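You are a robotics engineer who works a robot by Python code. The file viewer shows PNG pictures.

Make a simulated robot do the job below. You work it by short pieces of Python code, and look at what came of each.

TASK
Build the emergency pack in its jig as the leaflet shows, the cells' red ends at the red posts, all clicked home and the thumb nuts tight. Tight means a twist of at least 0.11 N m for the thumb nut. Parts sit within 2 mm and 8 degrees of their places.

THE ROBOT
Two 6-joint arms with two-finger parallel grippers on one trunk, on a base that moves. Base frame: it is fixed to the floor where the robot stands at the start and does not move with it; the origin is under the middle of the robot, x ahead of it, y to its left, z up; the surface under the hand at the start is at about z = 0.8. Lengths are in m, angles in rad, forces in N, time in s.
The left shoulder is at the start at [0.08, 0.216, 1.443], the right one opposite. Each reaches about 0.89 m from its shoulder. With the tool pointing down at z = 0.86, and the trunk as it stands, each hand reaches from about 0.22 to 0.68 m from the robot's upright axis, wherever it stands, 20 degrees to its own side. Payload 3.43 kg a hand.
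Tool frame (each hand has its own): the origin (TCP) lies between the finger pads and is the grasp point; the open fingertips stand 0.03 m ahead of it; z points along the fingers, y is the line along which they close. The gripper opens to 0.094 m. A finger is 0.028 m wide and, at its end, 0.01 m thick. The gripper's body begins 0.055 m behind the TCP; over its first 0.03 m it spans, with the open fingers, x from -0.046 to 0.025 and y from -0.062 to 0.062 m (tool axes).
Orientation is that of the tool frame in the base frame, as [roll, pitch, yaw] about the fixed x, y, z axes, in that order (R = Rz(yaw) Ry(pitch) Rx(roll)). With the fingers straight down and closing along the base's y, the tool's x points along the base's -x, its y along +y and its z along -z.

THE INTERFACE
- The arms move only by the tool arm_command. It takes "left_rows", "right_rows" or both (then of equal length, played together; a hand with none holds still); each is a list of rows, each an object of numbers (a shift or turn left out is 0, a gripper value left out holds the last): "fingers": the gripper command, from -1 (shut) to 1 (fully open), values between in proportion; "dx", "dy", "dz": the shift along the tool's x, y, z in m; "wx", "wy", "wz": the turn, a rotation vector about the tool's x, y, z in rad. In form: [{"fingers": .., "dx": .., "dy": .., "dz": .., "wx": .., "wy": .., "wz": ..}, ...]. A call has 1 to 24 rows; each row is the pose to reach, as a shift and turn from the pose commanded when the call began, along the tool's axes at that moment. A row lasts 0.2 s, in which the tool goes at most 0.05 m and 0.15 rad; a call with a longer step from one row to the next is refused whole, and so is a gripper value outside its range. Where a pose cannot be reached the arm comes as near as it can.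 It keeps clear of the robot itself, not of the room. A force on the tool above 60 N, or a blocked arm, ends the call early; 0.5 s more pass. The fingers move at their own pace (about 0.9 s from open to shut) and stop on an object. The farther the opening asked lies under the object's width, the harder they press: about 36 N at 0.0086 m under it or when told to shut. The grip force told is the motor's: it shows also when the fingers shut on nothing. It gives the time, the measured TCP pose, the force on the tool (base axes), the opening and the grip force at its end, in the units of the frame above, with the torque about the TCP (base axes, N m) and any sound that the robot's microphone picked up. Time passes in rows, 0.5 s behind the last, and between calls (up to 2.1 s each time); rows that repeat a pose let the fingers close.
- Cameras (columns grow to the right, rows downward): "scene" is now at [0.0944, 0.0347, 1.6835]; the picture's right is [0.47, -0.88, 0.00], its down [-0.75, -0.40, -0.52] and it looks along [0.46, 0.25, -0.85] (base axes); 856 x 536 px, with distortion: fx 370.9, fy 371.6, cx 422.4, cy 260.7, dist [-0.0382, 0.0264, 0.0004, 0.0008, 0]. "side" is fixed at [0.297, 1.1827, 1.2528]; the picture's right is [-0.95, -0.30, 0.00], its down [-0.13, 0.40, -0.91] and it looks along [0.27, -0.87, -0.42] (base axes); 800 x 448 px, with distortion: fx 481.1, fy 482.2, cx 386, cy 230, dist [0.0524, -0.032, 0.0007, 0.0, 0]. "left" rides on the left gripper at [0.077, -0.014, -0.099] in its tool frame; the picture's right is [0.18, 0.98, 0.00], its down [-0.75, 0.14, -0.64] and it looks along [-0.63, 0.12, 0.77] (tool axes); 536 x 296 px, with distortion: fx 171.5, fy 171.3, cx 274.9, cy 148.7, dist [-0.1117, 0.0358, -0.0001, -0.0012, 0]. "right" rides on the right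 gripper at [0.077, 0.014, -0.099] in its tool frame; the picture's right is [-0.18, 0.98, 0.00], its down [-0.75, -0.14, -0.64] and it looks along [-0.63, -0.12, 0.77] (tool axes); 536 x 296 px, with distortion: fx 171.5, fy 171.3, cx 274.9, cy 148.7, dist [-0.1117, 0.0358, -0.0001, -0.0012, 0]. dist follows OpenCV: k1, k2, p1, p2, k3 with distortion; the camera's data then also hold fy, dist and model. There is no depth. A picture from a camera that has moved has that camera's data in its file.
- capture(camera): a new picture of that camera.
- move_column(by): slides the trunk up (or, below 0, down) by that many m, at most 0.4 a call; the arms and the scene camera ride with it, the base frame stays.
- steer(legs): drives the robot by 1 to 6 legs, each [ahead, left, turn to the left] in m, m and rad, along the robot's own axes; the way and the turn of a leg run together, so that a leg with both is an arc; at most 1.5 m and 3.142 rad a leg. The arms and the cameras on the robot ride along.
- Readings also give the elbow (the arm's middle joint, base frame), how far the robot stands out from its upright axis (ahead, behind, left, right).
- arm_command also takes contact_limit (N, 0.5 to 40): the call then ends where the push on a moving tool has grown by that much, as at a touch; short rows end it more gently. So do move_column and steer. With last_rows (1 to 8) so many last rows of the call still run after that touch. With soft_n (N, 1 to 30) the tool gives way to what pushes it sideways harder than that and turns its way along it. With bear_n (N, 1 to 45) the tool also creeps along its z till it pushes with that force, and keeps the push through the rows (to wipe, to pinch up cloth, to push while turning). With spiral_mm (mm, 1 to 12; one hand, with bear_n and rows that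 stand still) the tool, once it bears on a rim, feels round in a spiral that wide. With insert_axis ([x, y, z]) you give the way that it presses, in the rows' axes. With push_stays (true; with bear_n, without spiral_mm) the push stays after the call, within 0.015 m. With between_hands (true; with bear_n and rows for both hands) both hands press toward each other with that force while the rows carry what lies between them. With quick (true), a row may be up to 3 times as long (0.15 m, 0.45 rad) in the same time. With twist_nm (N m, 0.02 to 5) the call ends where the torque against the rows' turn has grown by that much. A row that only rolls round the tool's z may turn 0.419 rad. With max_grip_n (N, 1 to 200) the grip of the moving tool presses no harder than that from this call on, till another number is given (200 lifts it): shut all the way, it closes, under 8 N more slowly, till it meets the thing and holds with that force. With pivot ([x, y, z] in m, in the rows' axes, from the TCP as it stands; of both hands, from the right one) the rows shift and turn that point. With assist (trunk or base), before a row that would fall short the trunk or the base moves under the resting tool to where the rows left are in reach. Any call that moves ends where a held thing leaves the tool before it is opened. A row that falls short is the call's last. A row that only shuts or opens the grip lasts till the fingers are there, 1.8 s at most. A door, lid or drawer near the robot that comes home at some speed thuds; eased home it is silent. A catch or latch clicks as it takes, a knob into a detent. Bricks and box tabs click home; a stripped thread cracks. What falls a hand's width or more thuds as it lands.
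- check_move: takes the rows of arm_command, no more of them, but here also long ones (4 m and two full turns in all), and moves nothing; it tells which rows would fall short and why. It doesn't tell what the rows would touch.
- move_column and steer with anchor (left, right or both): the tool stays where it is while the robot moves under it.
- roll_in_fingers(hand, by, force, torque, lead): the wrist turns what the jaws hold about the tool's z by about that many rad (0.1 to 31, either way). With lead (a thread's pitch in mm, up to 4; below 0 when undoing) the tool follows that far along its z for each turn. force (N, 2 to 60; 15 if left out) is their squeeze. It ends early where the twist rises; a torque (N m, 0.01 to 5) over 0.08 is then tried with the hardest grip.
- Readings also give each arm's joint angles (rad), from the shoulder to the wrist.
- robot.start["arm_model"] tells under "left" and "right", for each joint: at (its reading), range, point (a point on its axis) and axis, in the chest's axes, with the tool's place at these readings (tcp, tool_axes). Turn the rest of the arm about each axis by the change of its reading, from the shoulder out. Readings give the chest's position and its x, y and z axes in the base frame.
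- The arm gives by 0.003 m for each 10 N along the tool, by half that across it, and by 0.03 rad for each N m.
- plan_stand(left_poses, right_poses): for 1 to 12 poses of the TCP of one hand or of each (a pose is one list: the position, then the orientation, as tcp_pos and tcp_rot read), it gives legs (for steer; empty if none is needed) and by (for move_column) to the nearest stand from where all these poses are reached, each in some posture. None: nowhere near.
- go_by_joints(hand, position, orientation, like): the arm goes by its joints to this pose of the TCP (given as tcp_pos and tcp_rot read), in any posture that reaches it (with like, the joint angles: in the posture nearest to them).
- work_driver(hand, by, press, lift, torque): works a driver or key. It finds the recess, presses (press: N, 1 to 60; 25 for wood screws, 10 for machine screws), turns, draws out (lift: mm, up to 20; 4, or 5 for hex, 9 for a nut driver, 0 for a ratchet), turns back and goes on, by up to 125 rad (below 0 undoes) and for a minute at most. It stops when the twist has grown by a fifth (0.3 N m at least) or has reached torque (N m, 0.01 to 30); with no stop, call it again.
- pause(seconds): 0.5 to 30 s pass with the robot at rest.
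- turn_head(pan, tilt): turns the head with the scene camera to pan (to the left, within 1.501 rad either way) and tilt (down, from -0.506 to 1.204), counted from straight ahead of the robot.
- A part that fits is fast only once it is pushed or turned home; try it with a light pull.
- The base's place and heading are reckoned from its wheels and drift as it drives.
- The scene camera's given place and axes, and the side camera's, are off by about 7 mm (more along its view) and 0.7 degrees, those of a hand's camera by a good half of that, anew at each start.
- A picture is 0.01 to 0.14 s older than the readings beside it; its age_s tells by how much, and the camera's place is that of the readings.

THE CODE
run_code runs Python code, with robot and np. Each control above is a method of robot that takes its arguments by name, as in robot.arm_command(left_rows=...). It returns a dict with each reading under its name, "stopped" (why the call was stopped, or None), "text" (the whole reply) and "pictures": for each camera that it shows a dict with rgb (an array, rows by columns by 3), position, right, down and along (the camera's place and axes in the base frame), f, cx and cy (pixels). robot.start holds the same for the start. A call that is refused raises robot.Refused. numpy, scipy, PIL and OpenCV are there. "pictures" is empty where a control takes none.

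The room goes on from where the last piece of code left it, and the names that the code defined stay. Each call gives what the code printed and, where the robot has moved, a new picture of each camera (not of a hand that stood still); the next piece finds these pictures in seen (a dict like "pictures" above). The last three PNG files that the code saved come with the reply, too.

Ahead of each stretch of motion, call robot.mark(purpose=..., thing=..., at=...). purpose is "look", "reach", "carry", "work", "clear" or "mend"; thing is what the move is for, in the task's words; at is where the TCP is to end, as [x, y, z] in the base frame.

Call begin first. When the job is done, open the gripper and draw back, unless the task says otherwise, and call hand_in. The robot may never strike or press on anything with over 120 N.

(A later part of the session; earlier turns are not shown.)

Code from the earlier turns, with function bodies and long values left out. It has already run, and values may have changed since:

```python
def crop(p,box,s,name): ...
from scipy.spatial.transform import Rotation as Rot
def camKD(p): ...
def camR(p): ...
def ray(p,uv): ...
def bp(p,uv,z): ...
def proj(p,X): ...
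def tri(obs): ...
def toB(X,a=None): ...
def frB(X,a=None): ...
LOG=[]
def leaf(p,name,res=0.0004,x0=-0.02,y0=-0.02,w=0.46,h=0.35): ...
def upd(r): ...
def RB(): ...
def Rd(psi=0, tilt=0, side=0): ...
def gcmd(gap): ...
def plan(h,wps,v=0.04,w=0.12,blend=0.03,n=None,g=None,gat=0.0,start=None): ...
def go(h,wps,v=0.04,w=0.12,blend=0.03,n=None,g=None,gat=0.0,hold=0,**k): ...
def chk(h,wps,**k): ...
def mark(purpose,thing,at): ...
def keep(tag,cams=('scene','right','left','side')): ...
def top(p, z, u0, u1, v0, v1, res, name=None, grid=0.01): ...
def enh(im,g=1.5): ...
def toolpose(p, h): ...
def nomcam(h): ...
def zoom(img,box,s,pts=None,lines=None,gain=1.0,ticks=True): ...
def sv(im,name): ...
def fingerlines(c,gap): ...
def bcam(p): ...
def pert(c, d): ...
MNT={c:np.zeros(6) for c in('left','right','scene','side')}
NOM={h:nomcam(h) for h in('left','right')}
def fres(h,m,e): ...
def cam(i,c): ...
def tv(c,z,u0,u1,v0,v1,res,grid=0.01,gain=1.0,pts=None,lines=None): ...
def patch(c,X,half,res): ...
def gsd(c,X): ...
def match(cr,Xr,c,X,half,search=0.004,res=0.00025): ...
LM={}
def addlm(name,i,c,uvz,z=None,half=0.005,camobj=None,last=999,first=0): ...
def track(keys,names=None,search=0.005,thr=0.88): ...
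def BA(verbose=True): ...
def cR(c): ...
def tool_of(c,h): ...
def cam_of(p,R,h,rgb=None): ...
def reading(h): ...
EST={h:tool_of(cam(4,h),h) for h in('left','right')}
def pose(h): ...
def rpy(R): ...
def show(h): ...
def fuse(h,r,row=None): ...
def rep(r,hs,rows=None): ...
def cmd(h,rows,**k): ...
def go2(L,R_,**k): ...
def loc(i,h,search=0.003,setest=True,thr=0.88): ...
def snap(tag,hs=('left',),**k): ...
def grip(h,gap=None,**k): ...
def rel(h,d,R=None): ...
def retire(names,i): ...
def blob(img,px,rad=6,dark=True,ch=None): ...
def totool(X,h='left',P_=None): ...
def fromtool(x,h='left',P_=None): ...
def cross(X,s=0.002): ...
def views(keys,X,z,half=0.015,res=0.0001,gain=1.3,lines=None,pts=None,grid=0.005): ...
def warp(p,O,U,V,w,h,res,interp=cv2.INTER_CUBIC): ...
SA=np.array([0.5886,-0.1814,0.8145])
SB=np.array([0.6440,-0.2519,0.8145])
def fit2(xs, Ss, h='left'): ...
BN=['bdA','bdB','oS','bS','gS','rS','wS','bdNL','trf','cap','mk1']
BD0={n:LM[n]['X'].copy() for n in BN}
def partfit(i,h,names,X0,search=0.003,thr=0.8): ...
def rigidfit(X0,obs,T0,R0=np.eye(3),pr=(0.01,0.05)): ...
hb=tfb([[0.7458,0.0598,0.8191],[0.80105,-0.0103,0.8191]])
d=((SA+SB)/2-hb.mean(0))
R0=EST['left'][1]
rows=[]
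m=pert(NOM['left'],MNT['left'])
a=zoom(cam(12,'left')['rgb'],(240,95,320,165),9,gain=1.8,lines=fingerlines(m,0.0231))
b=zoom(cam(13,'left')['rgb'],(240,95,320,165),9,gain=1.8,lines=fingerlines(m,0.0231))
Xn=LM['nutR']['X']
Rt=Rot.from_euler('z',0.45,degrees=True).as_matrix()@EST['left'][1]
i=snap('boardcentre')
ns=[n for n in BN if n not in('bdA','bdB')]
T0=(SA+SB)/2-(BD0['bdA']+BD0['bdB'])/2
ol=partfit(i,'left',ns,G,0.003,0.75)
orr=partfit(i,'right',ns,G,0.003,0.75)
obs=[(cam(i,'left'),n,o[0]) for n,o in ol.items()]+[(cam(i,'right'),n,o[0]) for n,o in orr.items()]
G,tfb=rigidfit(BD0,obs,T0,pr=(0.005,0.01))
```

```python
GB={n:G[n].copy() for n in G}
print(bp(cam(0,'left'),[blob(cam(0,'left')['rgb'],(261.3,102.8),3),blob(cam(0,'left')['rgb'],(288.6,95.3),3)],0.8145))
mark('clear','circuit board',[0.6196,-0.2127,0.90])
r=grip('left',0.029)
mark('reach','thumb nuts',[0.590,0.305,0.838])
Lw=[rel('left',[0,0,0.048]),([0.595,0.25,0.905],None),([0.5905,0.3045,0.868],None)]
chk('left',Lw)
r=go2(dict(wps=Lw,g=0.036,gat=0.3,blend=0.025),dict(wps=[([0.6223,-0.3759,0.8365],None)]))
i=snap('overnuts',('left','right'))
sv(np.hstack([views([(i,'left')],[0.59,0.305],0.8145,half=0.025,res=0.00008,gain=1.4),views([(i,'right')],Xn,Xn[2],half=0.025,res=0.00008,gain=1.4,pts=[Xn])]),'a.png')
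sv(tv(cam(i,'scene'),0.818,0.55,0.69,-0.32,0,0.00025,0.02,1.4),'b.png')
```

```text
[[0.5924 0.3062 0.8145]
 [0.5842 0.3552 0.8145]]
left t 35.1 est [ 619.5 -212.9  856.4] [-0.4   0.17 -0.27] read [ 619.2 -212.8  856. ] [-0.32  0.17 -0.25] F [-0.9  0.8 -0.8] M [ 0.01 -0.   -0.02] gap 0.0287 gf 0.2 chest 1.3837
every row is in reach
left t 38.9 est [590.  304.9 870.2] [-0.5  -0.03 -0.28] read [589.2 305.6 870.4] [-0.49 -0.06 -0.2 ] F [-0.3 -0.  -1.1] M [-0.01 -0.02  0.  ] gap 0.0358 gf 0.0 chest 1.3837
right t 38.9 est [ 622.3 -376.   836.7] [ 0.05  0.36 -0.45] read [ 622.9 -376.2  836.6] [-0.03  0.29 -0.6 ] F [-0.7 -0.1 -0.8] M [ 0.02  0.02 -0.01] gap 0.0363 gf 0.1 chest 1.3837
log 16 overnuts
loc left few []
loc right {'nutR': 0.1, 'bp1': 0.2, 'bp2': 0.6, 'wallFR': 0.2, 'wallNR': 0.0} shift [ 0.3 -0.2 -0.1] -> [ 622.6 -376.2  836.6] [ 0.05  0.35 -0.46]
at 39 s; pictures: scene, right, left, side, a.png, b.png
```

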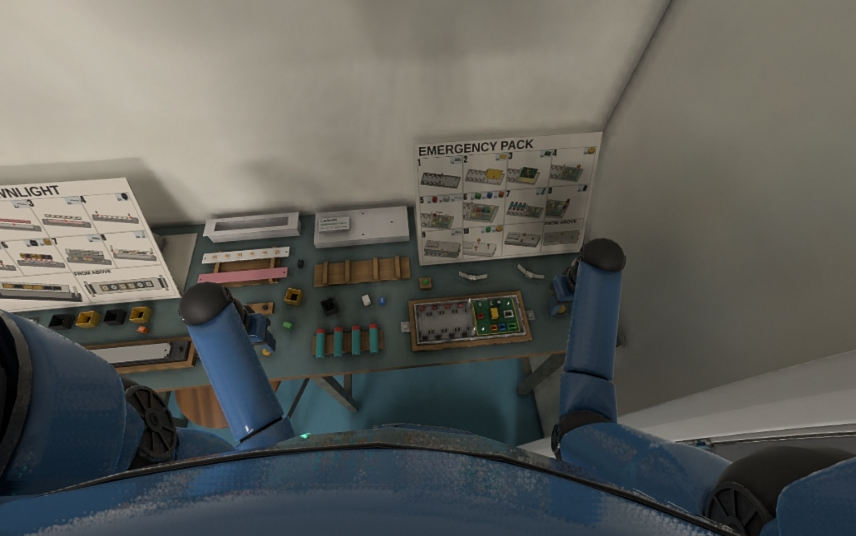

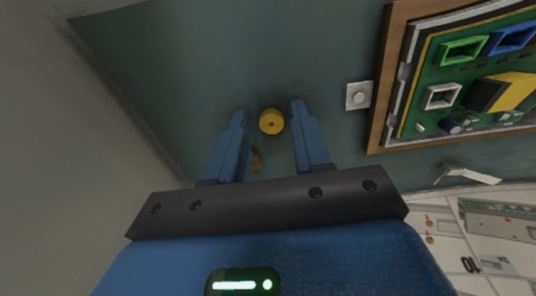

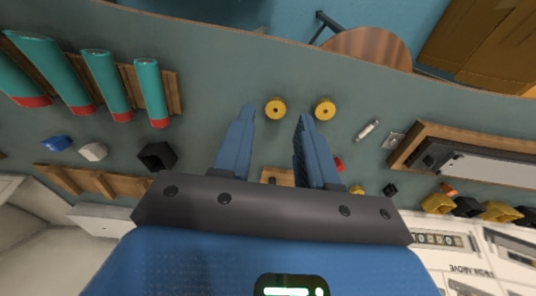

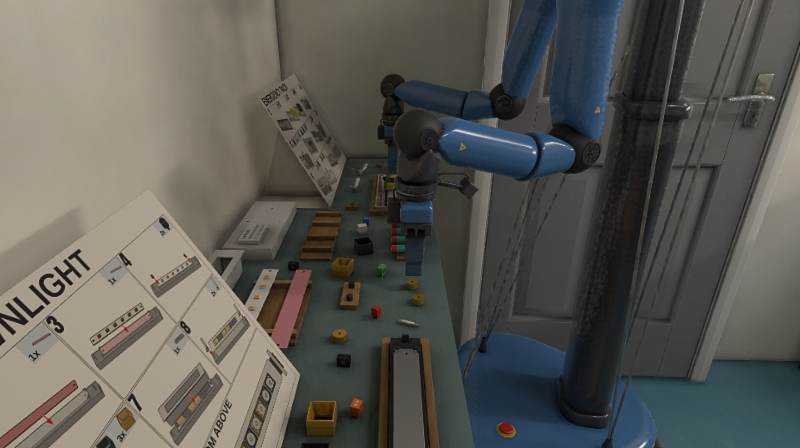

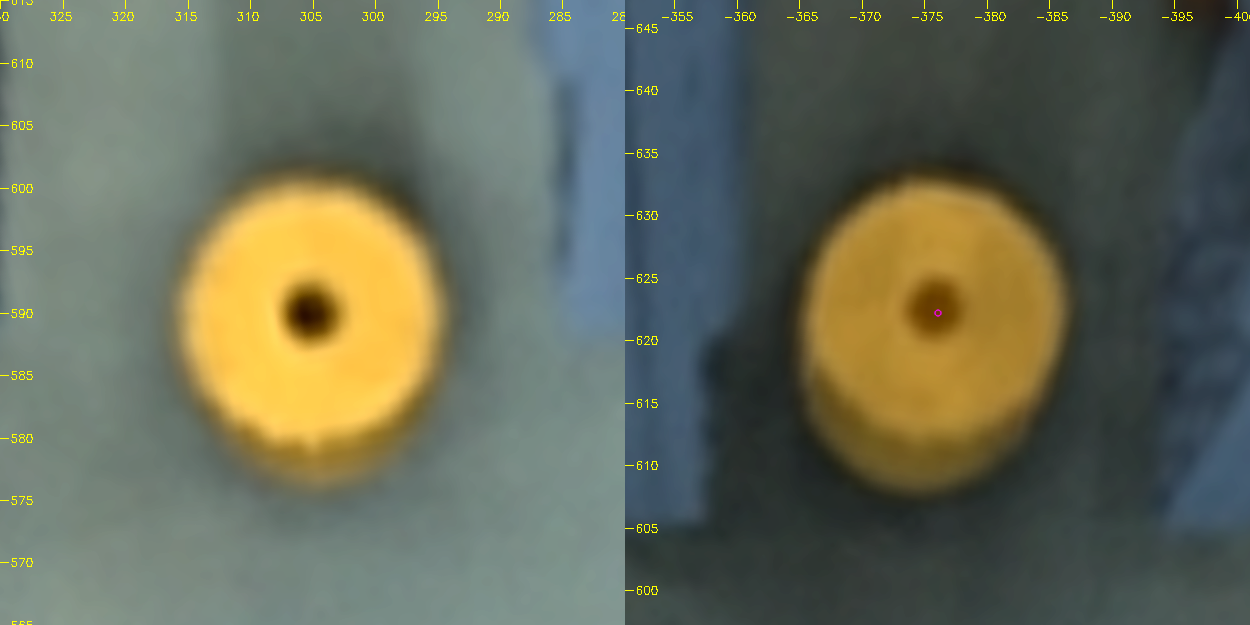

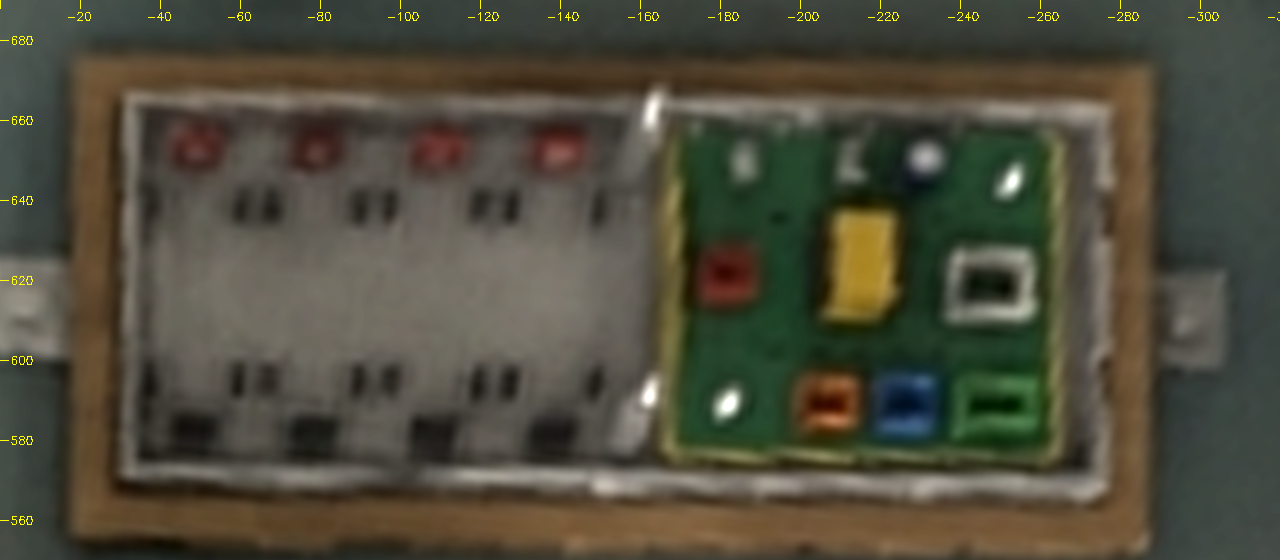

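```python
def box(u0,u1,v0,v1,st=0.5):
    U,V=np.meshgrid(np.arange(u0,u1+.01,st),np.arange(v0,v1+.01,st));return np.c_[U.ravel(),V.ravel()]
def disc(u,v,r):
    a=np.linspace(0,2*np.pi,40);return np.c_[u+r*np.cos(a),v+r*np.sin(a)]
OB={'tab':(box(594.5,638.5,-167.6,-166.2,0.35),834),'postN':(disc(581.8,-155,3.6),847),'postF':(disc(651.8,-155.5,3.6),847),
 'trf':(box(608,630.2,-224,-202),834.2),'cap':(disc(644.6,-228.8,4.2),830.5),'oS':(box(580.5,594,-213.7,-198.6),824.3),'rS':(box(613,626,-189,-175),824.3),'wS':(box(608.5,625.5,-257,-236.5),824.3),
 'fc1':(box(640,649,-189,-184),826),'fc2':(box(640,649,-215,-210),826)}
def clear(ctr,psi,xo,r0,r1,ztip,obs=None):
    # ctr: pivot (mm); xo: pivot's place along the tool x ; returns least clearance
    R=Rd(psi)[:2,:2];best=(99,None)
    for n,(P_,zt) in (obs or OB).items():
        if zt<ztip: continue
        q=(P_-ctr)@R+[xo,0]
        dx=np.abs(q[:,0])-14;dy=np.abs(np.abs(q[:,1])-(r0+r1)/2)-(r1-r0)/2
        d=np.where((dx>0)|(dy>0),np.hypot(np.maximum(dx,0),np.maximum(dy,0)),np.maximum(dx,dy)).min()
        if d<best[0]:best=(round(float(d),1),n)
    return best
for S,nm in((SA,'A'),(SB,'B')):
    for xo in(-9,-6,-3,0,3,6,9):
        ps=np.arange(-180,0,2);ok=np.array([clear(S[:2]*1000,p,xo,10.3,23.5,824.8)[0]>0.8 for p in ps])
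        print(nm,xo,ps[ok][[0,-1]] if ok.any() else None,ok.sum()*2)
ks=[(8,'left'),(13,'left'),(14,'left'),(15,'left')]
sv(np.vstack([views(ks,[0.588,-0.160],z,half=0.02,res=0.0001,gain=1.2,pts=[[0.5818,-0.155,z],[0.5945,-0.167,z]]) for z in(0.834,0.845)]),'a.png')
```

```text
A -9 None 0
A -6 None 0
A -3 [-112 -110] 4
A 0 [-122  -96] 28
A 3 [-130  -86] 36
A 6 [-138  -78] 44
A 9 [-146  -70] 50
B -9 [-100  -80] 22
B -6 [-106  -78] 30
B -3 [-112  -72] 42
B 0 [-124  -58] 68
B 3 [-136  -46] 92
B 6 [-146  -36] 112
B 9 [-154  -28] 128
at 39 s; pictures: a.png
```

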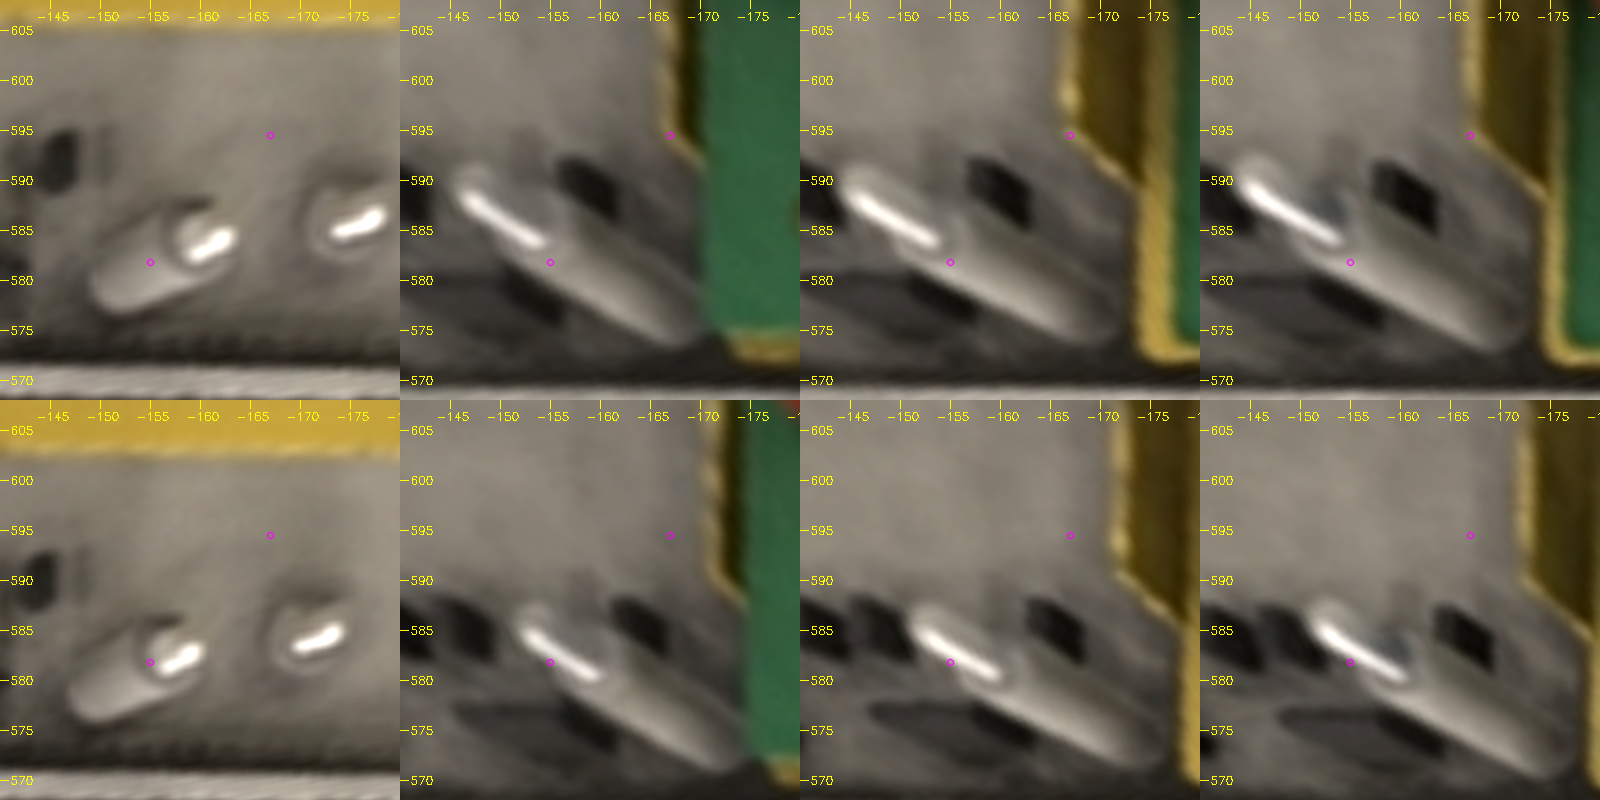

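```python
def pick(k,uvz): return (cam(*k),proj(cam(*k),uvz))
print('shoulder',tri([pick((8,'left'),[.585,-.161,.834]),pick((14,'left'),[.5855,-.1525,.834]),pick((15,'left'),[.5858,-.1527,.834])]))
print('tip',tri([pick((8,'left'),[.583,-.159,.845]),pick((14,'left'),[.586,-.1525,.845]),pick((15,'left'),[.5865,-.1525,.845])]))
OB['postN']=(disc(583,-158,4),851);OB['postF']=(disc(651,-158.5,4),851)
def runs(ps,ok):
    out=[];s=None
    for p,o in zip(ps,ok):
        if o and s is None:s=p
        if not o and s is not None: out.append((int(s),int(p-1)));s=None
    return out
for S,nm in((SA,'A'),(SB,'B')):
    for xo in(0,2,3,4,5,6,8,10):
        ps=np.arange(-180,180,1);ok=np.array([clear(S[:2]*1000,p,xo,10.2,21.8,824.8)[0]>0.7 for p in ps])
        print(nm,xo,runs(ps,ok))
```

```text
shoulder (array([ 0.5829, -0.1582,  0.8435]), [array([ 0.3, -1.1]), array([-0.6,  0.4]), array([-0. ,  0.6])])
tip (array([ 0.583 , -0.1572,  0.8524]), [array([-0.4,  1.4]), array([ 0.2, -0.6]), array([ 0.7, -0.7])])
A 0 [(-115, -96), (65, 84)]
A 2 [(-122, -88), (74, 76)]
A 3 [(-125, -100), (-98, -85)]
A 4 [(-128, -100), (-95, -82)]
A 5 [(-131, -100), (-92, -79)]
A 6 [(-134, -100), (-89, -76)]
A 8 [(-140, -100), (-83, -71)]
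A 10 [(-145, -100), (-75, -65)]
B 0 [(-126, -57), (54, 123)]
B 2 [(-134, -49), (64, 113)]
B 3 [(-137, -46), (68, 109)]
B 4 [(-141, -42), (71, 106)]
B 5 [(-144, -39), (73, 104)]
B 6 [(-147, -36), (74, 103)]
B 8 [(-153, -30), (76, 101)]
B 10 [(-158, -25), (81, 101)]
at 39 s; pictures: none, as the robot has not moved
```

```python
retire(['nutR'],16)
r=grip('right')
i=snap('nutBgrip',())
c=cam(i,'right');px0=blob(c['rgb'],proj(c,Xn),4);NB=totool(bp(c,px0,0.8132),'right');print(px0,NB)
mark('carry','thumb nut',[SB[0],SB[1],0.86])
Rt=Rd(-59)
pt=np.array([SB[0],SB[1],0.846])-Rt@NB;print(pt)
W=[rel('right',[0,0,0.03]),(pt+[0,-0.01,0.022],Rt),(pt,Rt)]
chk('right',W)
r=go('right',W,blend=0.015,w=0.14)
i=snap('nutBover',('right',))
c=cam(i,'right');px1=blob(c['rgb'],px0,4);print(px1,fromtool(NB,'right'))
sv(zoom(c['rgb'],(200,20,360,160),8,gain=1.5,pts=[px0,proj(c,SB+[0,0,0.0035]),proj(c,SB+[0,0,0.0115])]),'a.png')
```

```text
right t 39.7 est [ 622.5 -376.2  836.7] [ 0.01  0.34 -0.48] read [ 622.9 -376.2  836.9] [-0.03  0.29 -0.6 ] F [-0.1 -0.4 -0.5] M [-0.04  0.01 -0.02] gap 0.0188 gf 36.7 chest 1.3837
log 17 nutBgrip
[270.8616 124.3225] [-0.0008  0.0001  0.0235]
[ 0.6435 -0.2512  0.8695]
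every row is in reach
right t 42.4 est [ 642.5 -250.6  869.4] [ -0.01  -0.15 -58.93] read [ 643.  -250.7  869.9] [  0.03  -0.17 -58.99] F [-0.2 -0.6 -0.8] M [ 0.01 -0.    0.04] gap 0.0182 gf 35.6 chest 1.3837
log 18 nutBover
loc right {'bp2': 0.3, 'st1': 0.1, 'st2': 0.5, 'wallNR': 0.5} shift [-0.8 -0.2  0.2] -> [ 641.7 -250.8  869.6] [ -0.04  -0.16 -58.98]
[270.5256 124.3604] [ 0.6422 -0.2515  0.8461]
at 42 s; pictures: scene, right, side, a.png
```

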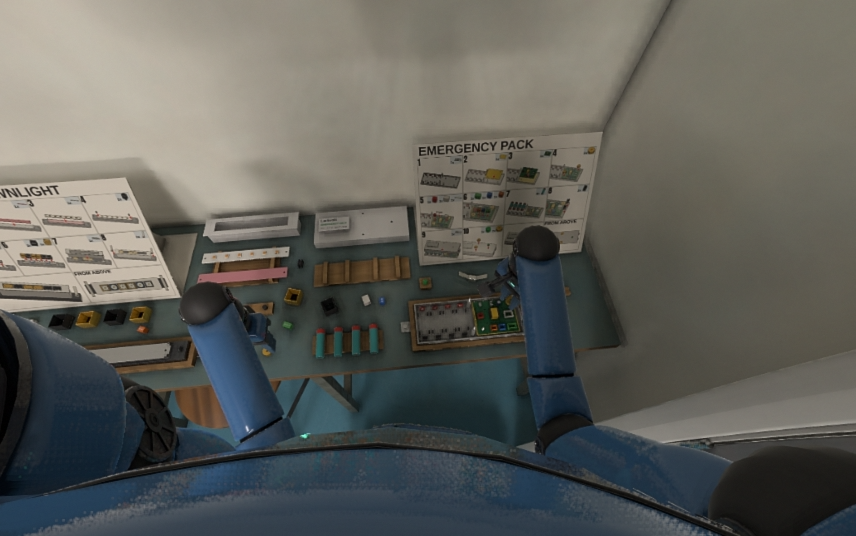

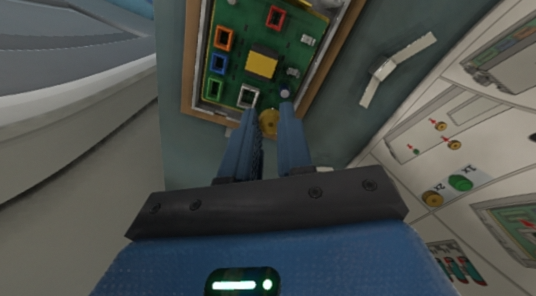

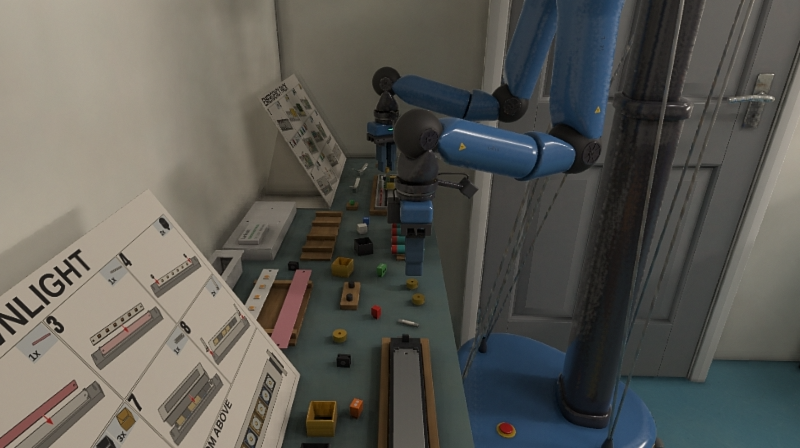

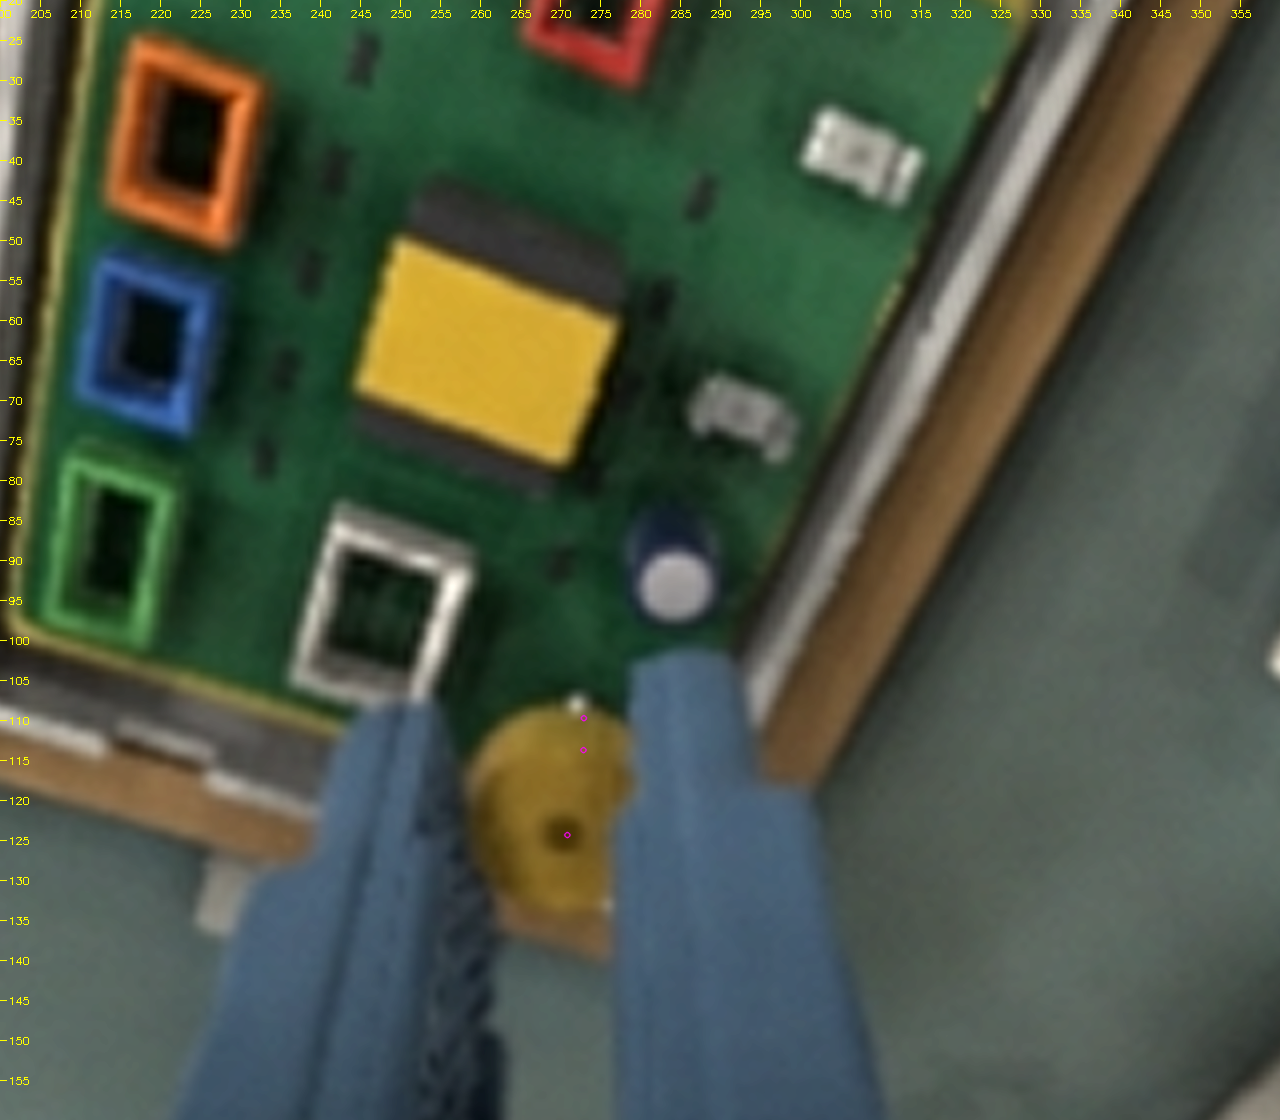

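```python
for n,hf in(('oS',.009),('bS',.009),('gS',.011),('trf',.012),('cap',.0045),('mk1',.004),('rS',.008),('wS',.011)):
    c=cam(18,'right');l=LM[n];cr=cam(*l['ref'])
    q,s=match(cr,bp(cr,l['px'],l['X'][2]),c,GB[n],l['half'],0.003);print(n,q,s)
    if q is None or s<0.7: q=proj(c,GB[n])
    if q[1]<15: continue
    addlm(n+'2',18,'right',bp(c,q,GB[n][2]),GB[n][2],hf,first=15)
c=cam(18,'right')
for n,px in(('mkA',(245.3,27.5)),('mkB',(241.8,42)),('mkC',(235.5,67)),('mkD',(287.5,44.5))):
    addlm(n,18,'right',bp(c,px,0.818),0.818,0.004,first=15)
B2=[n for n in LM if LM[n]['first']==15]
track([(15,'left'),(15,'right'),(16,'right'),(18,'right'),(16,'scene')],B2,search=0.003,thr=0.8)
for n in('pk1','pk2','jigNL'):
    for k in list(LM[n]['obs']):
        if k[0]>8:del LM[n]['obs'][k]
LM['pk1']['last']=LM['pk2']['last']=8
nm=BA()
for n in B2:print(n,LM[n]['X']*1000,(LM[n].get('sd',np.zeros(3))*1000).round(1),{k:round(float(np.linalg.norm(proj(cam(*k),LM[n]['X'])-v)),1) for k,v in LM[n]['obs'].items()})
for n in('so1','so2'):print(n,LM[n]['X'])
EST['right']=tool_of(cam(18,'right'),'right');show('right')
sv(np.vstack([views([(14,'left'),(15,'left'),(15,'right'),(16,'right'),(18,'right')],SB,z,half=0.015,res=0.0001,gain=1.3,pts=[[*SB[:2],0.818],[*SB[:2],0.826]]) for z in(0.818,0.826)]),'a.png')
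```

```text
oS [223.3317  38.2068] 0.8866675
bS [218.8306  63.296 ] 0.82155156
gS [213.8185  89.6146] 0.66765344
trf [260.4501  64.8962] 0.95857644
cap [284.0683  92.9904] 0.9471912
mk1 [238.7019  54.2252] 0.6930784
rS [275.1003  19.3383] 0.837284
wS [247.6978  98.3303] 0.79862624
left [ 0.6998 -0.1161  2.8211  7.7485 -2.6301 -1.7795] +- [0.2 0.3 0.7 1.7 1.1 0.9]
right [ 4.1791  1.9492  3.6092 -0.646  -0.2505  4.4916] +- [0.2 0.3 0.7 1.8 1.1 1. ]
scene [ 1.1447 -5.2591 -2.7833 -3.0011  2.2239  7.106 ] +- [1.4 2.  0.9 2.2 1.4 0.8]
drift [ 0.0002  0.0023 -0.0026  0.0009]
(0, 'left') 7 med 0.20 max 1.15 [-0.1  0.   0.3  0.   0.8  1.6]
(0, 'right') 20 med 0.20 max 0.68 [ 0.   0.1 -0.4 -0.3  0.8 -0.7]
(0, 'scene') 6 med 0.12 max 0.41 [-0.  0. -0. -0.  0.  0.]
(1, 'left') 14 med 0.13 max 0.42 [-0.3  0.6  0.3 -0.9 -0.2 -0.7]
(1, 'right') 19 med 0.17 max 0.53 [-0.4  0.7 -0.8  0.   0.4  1.2]
(2, 'scene') 31 med 0.13 max 0.85 [-0.  -0.1  0.1  0.1 -0.1 -0.1]
(3, 'left') 24 med 0.09 max 0.44 [ 0.2 -0.6  1.   0.3  0.6  0.9]
(3, 'right') 21 med 0.16 max 0.40 [-0.4  0.7 -0.8 -0.1 -0.7  0.9]
(4, 'left') 22 med 0.09 max 0.15 [-0.9 -0.2 -0.8  1.1 -0.4  0.2]
(4, 'right') 14 med 0.12 max 0.21 [-0.3  0.  -0.4  0.2  0.2 -0.5]
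(4, 'scene') 28 med 0.12 max 0.58 [-0.  -0.  -0.1  0.  -0.   0.1]
(5, 'left') 15 med 0.08 max 0.11 [ 0.7 -0.8  0.6  0.1  1.1  0.5]
(5, 'right') 10 med 0.13 max 0.49 [-0.4  0.2  1.5 -0.4 -0.8 -0.3]
(6, 'left') 9 med 0.07 max 0.12 [ 0.5  0.3  0.2 -0.8 -0.6 -0.4]
(7, 'left') 16 med 0.08 max 0.22 [-0.4 -0.7 -0.5  1.6 -1.   0.2]
(8, 'left') 15 med 0.17 max 0.33 [ 0.2  0.3 -0.9 -0.7  0.4 -0.2]
(8, 'scene') 27 med 0.13 max 0.71 [-0.  -0.  -0.   0.1 -0.1  0. ]
(9, 'left') 10 med 0.10 max 0.36 [ 0.1 -0.9  0.1  0.4  0.2  0.3]
(10, 'left') 8 med 0.18 max 0.36 [ 0.1  1.1 -0.1 -0.2  0.3 -0.2]
(11, 'left') 8 med 0.09 max 0.17 [-0.3 -0.1  0.7 -0.1 -0.1 -0.7]
(12, 'left') 3 med 0.09 max 0.17 [ 0.6  0.1 -0.3 -0.1  1.4 -0.8]
(13, 'left') 11 med 0.14 max 0.48 [ 0.9 -0.7  0.4  0.6  0.6 -0.4]
(14, 'left') 9 med 0.21 max 0.30 [ 0.7 -0.6 -1.1  0.3 -2.3 -0.3]
(15, 'left') 12 med 0.17 max 0.34 [1.  0.  0.2 0.5 1.1 0.1]
(15, 'right') 5 med 0.07 max 0.07 [-0.7  0.1  1.3 -0.7 -1.1 -0.3]
(16, 'right') 8 med 0.11 max 1.80 [ 0.5  0.3  0.9 -0.2 -0.  -0.6]
(16, 'scene') 4 med 0.12 max 0.65 [ 0.1  0.1 -0.  -0.2  0.1  0. ]
(18, 'right') 12 med 0.22 max 0.57 [-0.1  1.  -0.6 -0.6 -0.8  1.3]
oS2 [ 588.0854 -206.2544  822.8358] [0.4 0.3 0.8] {(18, 'right'): 0.6, (15, 'left'): 0.1, (15, 'right'): 0.1}
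bS2 [ 588.189  -225.1256  822.7909] [0.4 0.3 0.8] {(18, 'right'): 0.3, (15, 'left'): 0.2, (15, 'right'): 0.1}
gS2 [ 586.8079 -248.0506  824.0334] [0. 0. 0.] {(18, 'right'): 0.2}
trf2 [ 620.3011 -213.1019  832.238 ] [0.4 0.3 0.7] {(18, 'right'): 0.2, (16, 'right'): 1.8, (16, 'scene'): 0.1}
cap2 [ 645.7908 -228.856   828.9591] [0.4 0.3 0.7] {(18, 'right'): 0.2, (15, 'right'): 0.1, (16, 'right'): 0.2, (16, 'scene'): 0.2}
mk12 [ 600.0598 -214.6614  818.2996] [0. 0. 0.] {(18, 'right'): 0.3}
rS2 [ 620.5782 -181.9765  824.0976] [0. 0. 0.] {(18, 'right'): 0.3}
wS2 [ 618.0819 -247.4999  821.134 ] [0.4 0.7 1.6] {(18, 'right'): 0.0, (16, 'scene'): 0.0}
mkA [ 601.6284 -194.9423  816.4699] [0.4 0.3 0.8] {(18, 'right'): 0.3, (15, 'left'): 0.3, (15, 'right'): 0.1}
mkB [ 601.5474 -204.9656  817.8498] [0.4 0.3 0.8] {(18, 'right'): 0.2, (15, 'left'): 0.2, (16, 'scene'): 0.7}
mkC [ 601.0689 -225.6121  816.6494] [0.4 0.3 0.8] {(18, 'right'): 0.0, (15, 'right'): 0.0}
mkD [ 635.4665 -194.5053  818.    ] [0. 0. 0.] {(18, 'right'): 0.3}
so1 [ 0.6449 -0.1824  0.8139]
so2 [ 0.5881 -0.2521  0.8146]
right t 42.4 est [ 641.6 -250.6  869.9] [ -0.05  -0.23 -58.94] read [ 643.  -250.7  869.9] [  0.03  -0.17 -58.99] F [-0.2 -0.6 -0.8] M [ 0.01 -0.    0.04] gap 0.0182 gf 35.6 chest 1.3837
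at 42 s; pictures: a.png
```

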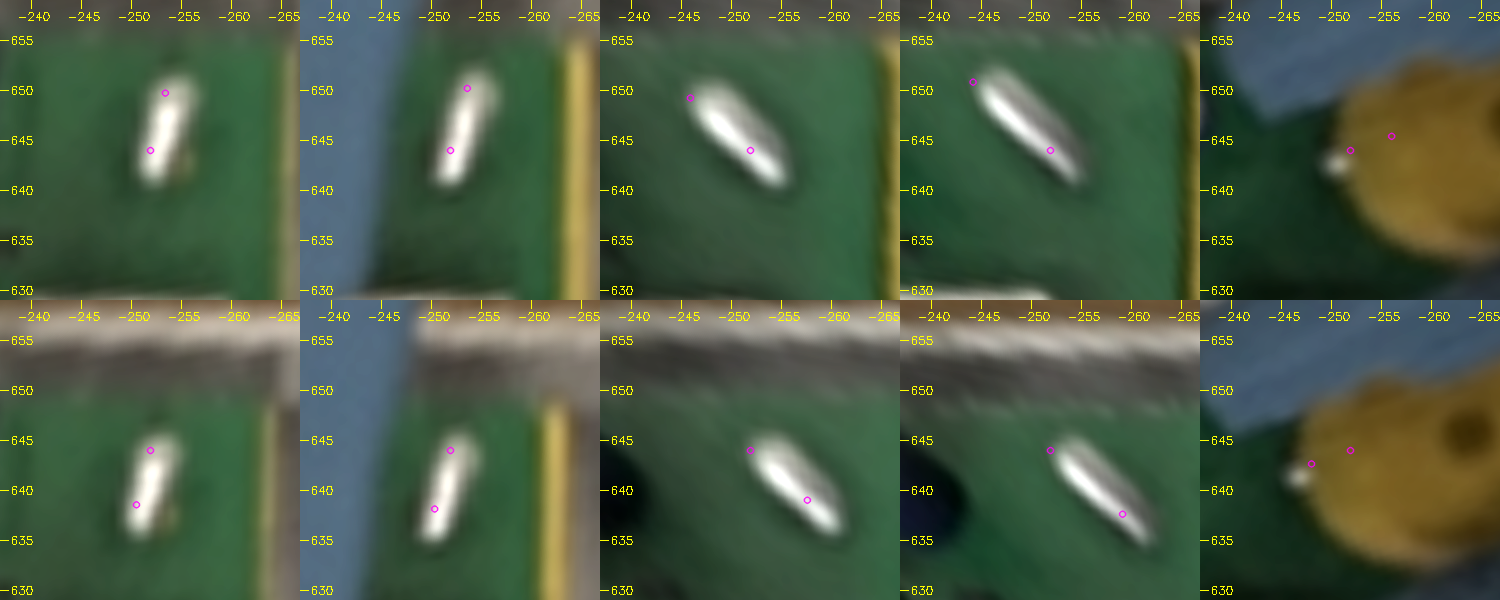

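```python
SB=np.array([0.6440,-0.2525,0.8168]);SA=np.array([0.5886,-0.1818,0.8168])
OB['cap']=(disc(645.6,-228.9,4.4),829.2);OB['trf']=(box(609,631.3,-224,-202),832.5)
for n in('oS','rS','wS'):OB[n]=(OB[n][0],822.9)
c16=cam(16,'right');p16=tool_of(c16,'right');ztop=totool(LM['nutR']['X'],'right',p16)[2];print(LM['nutR']['X'],ztop)
def inhand(h,px,zt): return bp(pert(NOM[h],MNT[h]),px,zt)
NB=inhand('right',px1,ztop);print(NB,fromtool(NB,'right'))
def lower(h,dxy,depth,step=0.0025,lead=0.003,**k):
    R0=EST[h][1];rows=[];d=np.array([dxy[0],dxy[1],0.])
    zs=[(0.7,0.35*lead),(1,lead)]
    n=int(np.ceil((depth-lead)/step))
    zs+=[(1,lead+(depth-lead)*(j+1)/n) for j in range(n)]
    for f,z in zs:
        t=R0.T@(d*f-[0,0,z]);rows.append(dict(dx=float(t[0]),dy=float(t[1]),dz=float(t[2])))
    return cmd(h,rows,**k)
d=SB-fromtool(NB,'right');print(d)
r=lower('right',d,0.017,step=0.002,contact_limit=4)
i=snap('nutBtouch',('right',))
c=cam(i,'right');px2=blob(c['rgb'],px1,4);print(px2,fromtool(NB,'right'))
sv(zoom(c['rgb'],(200,40,360,160),8,gain=1.5,pts=[px1]),'a.png')
```

```text
[ 0.6223 -0.376   0.8139] 0.022918939541139886
[-0.0005 -0.0001  0.0229] [ 0.6418 -0.2512  0.847 ]
[ 0.0022 -0.0013 -0.0302]
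>> stopped in row 8 (right hand): the force on the tool changed by as much as was asked; the commanded pose now lies on the row's line, as far along as the tool got ["stopped in row 8 (right hand): the force on the tool changed by as much as was asked; the commanded pose now lies on the row's line, as far along as the tool got"]
right t 44.4 est [ 645.9 -251.9  860.9] [ -0.1   -0.09 -58.8 ] read [ 645.5 -251.9  860.9] [ -0.09  -0.06 -58.88] F [ 0.2 -0.3 -0.7] M [ 0.01 -0.03  0.02] gap 0.0182 gf 36.1 chest 1.3837
log 19 nutBtouch
loc right {'bp2': 0.5, 'st1': 0.2, 'st2': 0.4, 'oS2': 0.7, 'bS2': 0.4, 'trf2': 0.1, 'cap2': 0.2, 'wS2': 0.2, 'mkA': 0.2, 'mkB': 0.3, 'mkC': 0.1} shift [-1.1 -0.   0.8] -> [ 644.8 -251.9  861.7] [ -0.14  -0.09 -58.94]
[270.6892 124.4112] [ 0.6449 -0.2525  0.8388]
at 44 s; pictures: scene, right, side, a.png
```

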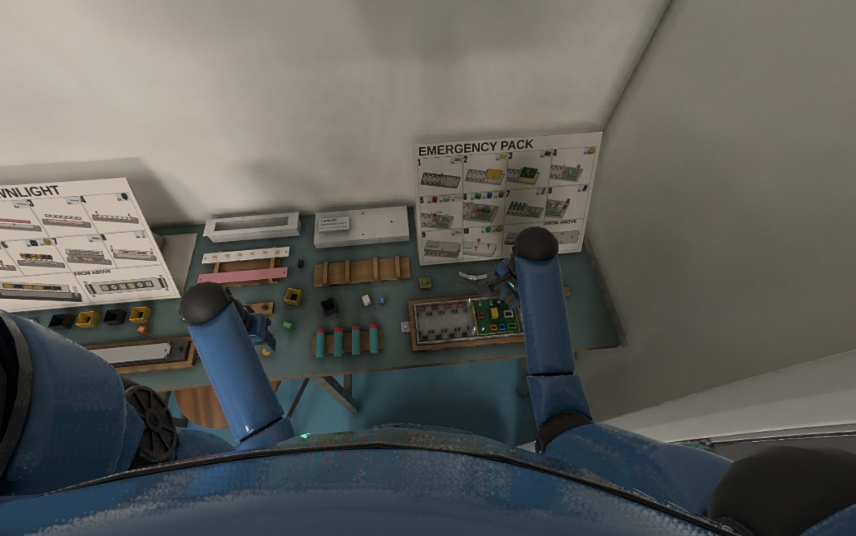

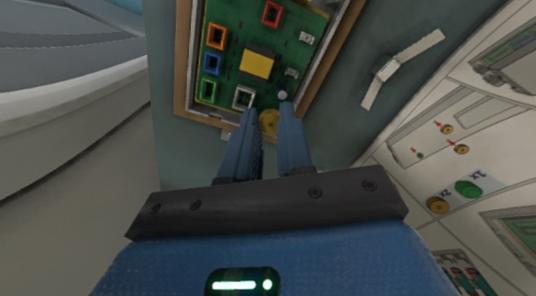

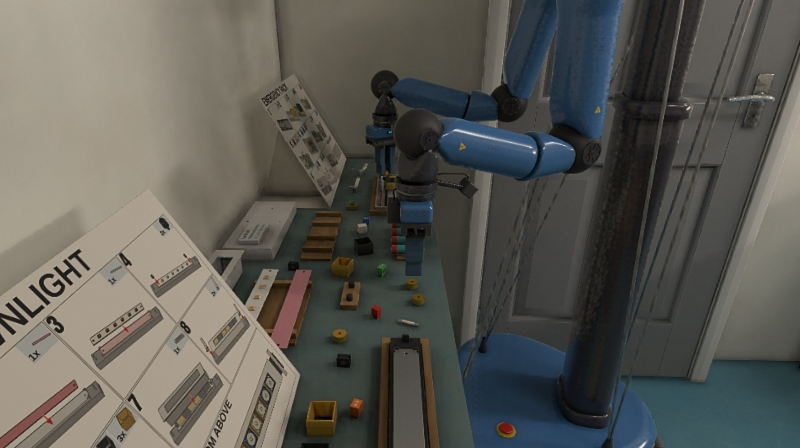

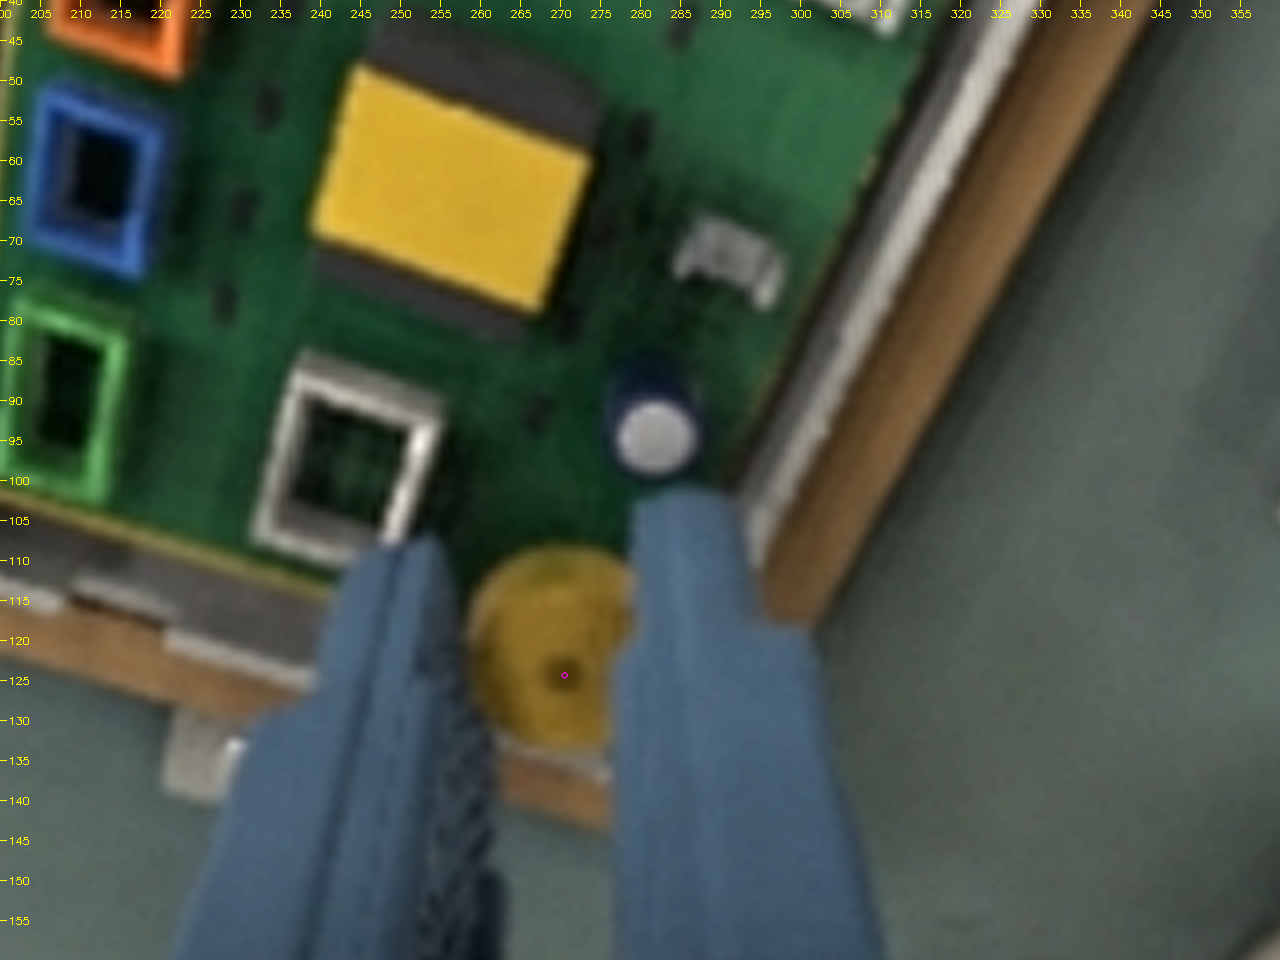

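```python
mark('work','thumb nut',[SB[0],SB[1],0.853])
d=SB-fromtool(NB,'right');d[2]=0;t=EST['right'][1].T@d
row=dict(dx=float(t[0]),dy=float(t[1]))
r=cmd('right',[row]*6,bear_n=4)
i=snap('nutBbear',('right',))
c=cam(i,'right');print(blob(c['rgb'],px1,4),fromtool(NB,'right'))
print(r['text'])
```

```text
right t 45.7 est [ 644.8 -251.5  858.1] [ -0.03  -0.08 -58.84] read [ 645.1 -251.8  859.4] [  0.03  -0.06 -58.88] F [-1.3 -0.2  3.9] M [0.06 0.03 0.  ] gap 0.0182 gf 36.1 chest 1.3837
log 20 nutBbear
loc right {'bp2': 0.4, 'st1': 0.1, 'st2': 0.3, 'wallNR': 0.2, 'oS2': 0.9, 'bS2': 0.5, 'trf2': 0.1, 'cap2': 0.3, 'wS2': 0.1, 'mkA': 0.2, 'mkB': 0.2, 'mkC': 0.1} shift [-0.4 -0.5  1.1] -> [ 644.4 -252.   859.1] [ -0.02  -0.11 -58.92]
[270.6622 124.4167] [ 0.6445 -0.2525  0.8362]
t: 45.7
left_tcp_pos: [0.4726, 0.4658, 0.8703]
left_tcp_rot: [-3.134, 0.001, -2.845]
left_force: [0.1, -1.0, 0.5]
left_mean force: [-0.15, 0.32, 0.03]
left_torque: [0.03, 0.02, 0.01]
left_finger_gap: 0.0358
left_gripper_force: 0.2
left_joint angles: [0.628, -0.215, 0.0, 2.07, 0.007, -1.855, -0.431]
left_elbow: [0.2383, 0.2568, 1.0225]
right_tcp_pos: [0.6907, -0.0499, 0.8594]
right_tcp_rot: [3.141, 0.001, 2.414]
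right_force: [-1.2, -0.6, 3.9]
right_mean force: [-0.21, -0.68, 2.27]
right_torque: [0.05, 0.05, 0.0]
right_finger_gap: 0.0182
right_gripper_force: 36.1
right_joint angles: [-0.143, 0.101, 0.0, 1.702, -0.002, -1.801, 0.97]
right_elbow: [0.384, -0.1268, 1.0274]
right joints allow a turn about the tool's z of: [1.92, -3.84]
trunk travel left (down, up): [-0.715, 0.125]
robot x, y, heading: [0.2104, 0.063, 0.1]
stands out: [0.519, 0.378, 0.43, 0.353]
chest position: [0.2102, 0.0616, 1.3837]
chest axes: [[0.995, 0.1, 0.0002], [-0.1, 0.995, -0.0001], [-0.0002, 0.0, 1.0]]
head pan, tilt: [0.099, 1.051]
at 46 s; pictures: scene, side
```

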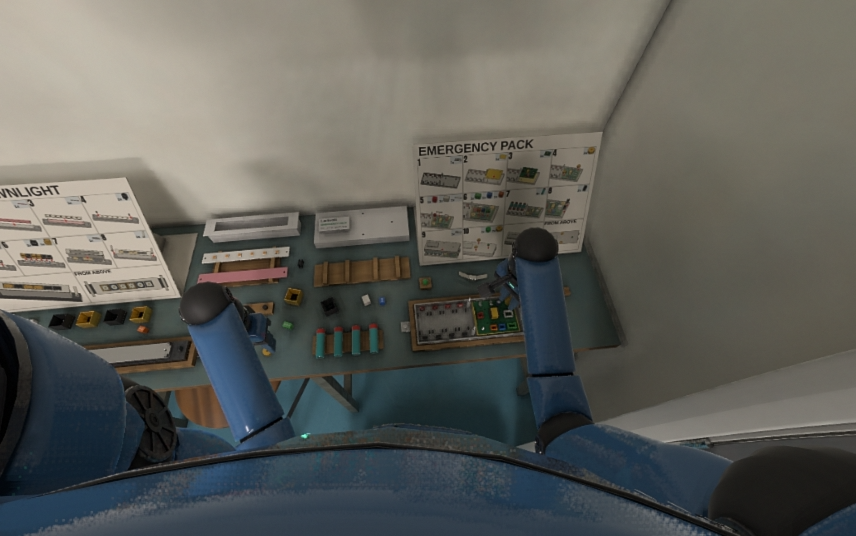

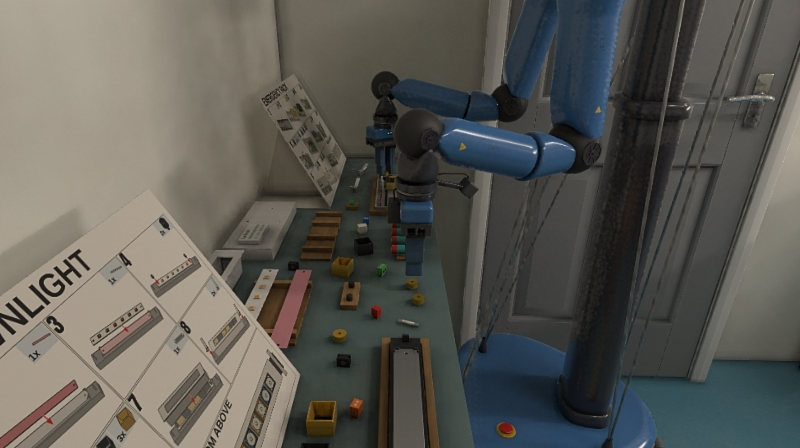

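```python
rows=[dict(wz=float(a)) for a in (0.15,0.35,0.55,0.75,0.95,1.08,1.13,1.13)]
r=cmd('right',rows,bear_n=4)
print(r['right_mean force'] if 'right_mean force' in r else '')
i=snap('nutBturn1',('right',))
c=cam(i,'right');print(blob(c['rgb'],px1,4),fromtool(NB,'right'))
sv(zoom(c['rgb'],(200,40,360,160),8,gain=1.5,pts=[px1]),'a.png')
```

```text
right t 47.5 est [ 645.6 -251.9  855.3] [   0.12    0.08 -123.71] read [ 646.2 -251.8  854.9] [   0.09    0.06 -123.74] F [ 1.8 -1.2  4.4] M [ 0.02  0.08 -0.02] gap 0.0182 gf 35.6 chest 1.3837

log 21 nutBturn1
loc right {'jigFR': 0.5, 'st3': 0.5, 'trf2': 0.3, 'cap2': 0.2} shift [-0.8 -0.6 -0. ] -> [ 644.7 -252.5  855.2] [   0.13    0.02 -123.81]
[270.7274 124.3637] [ 0.6444 -0.2528  0.8323]
at 48 s; pictures: scene, right, side, a.png
```

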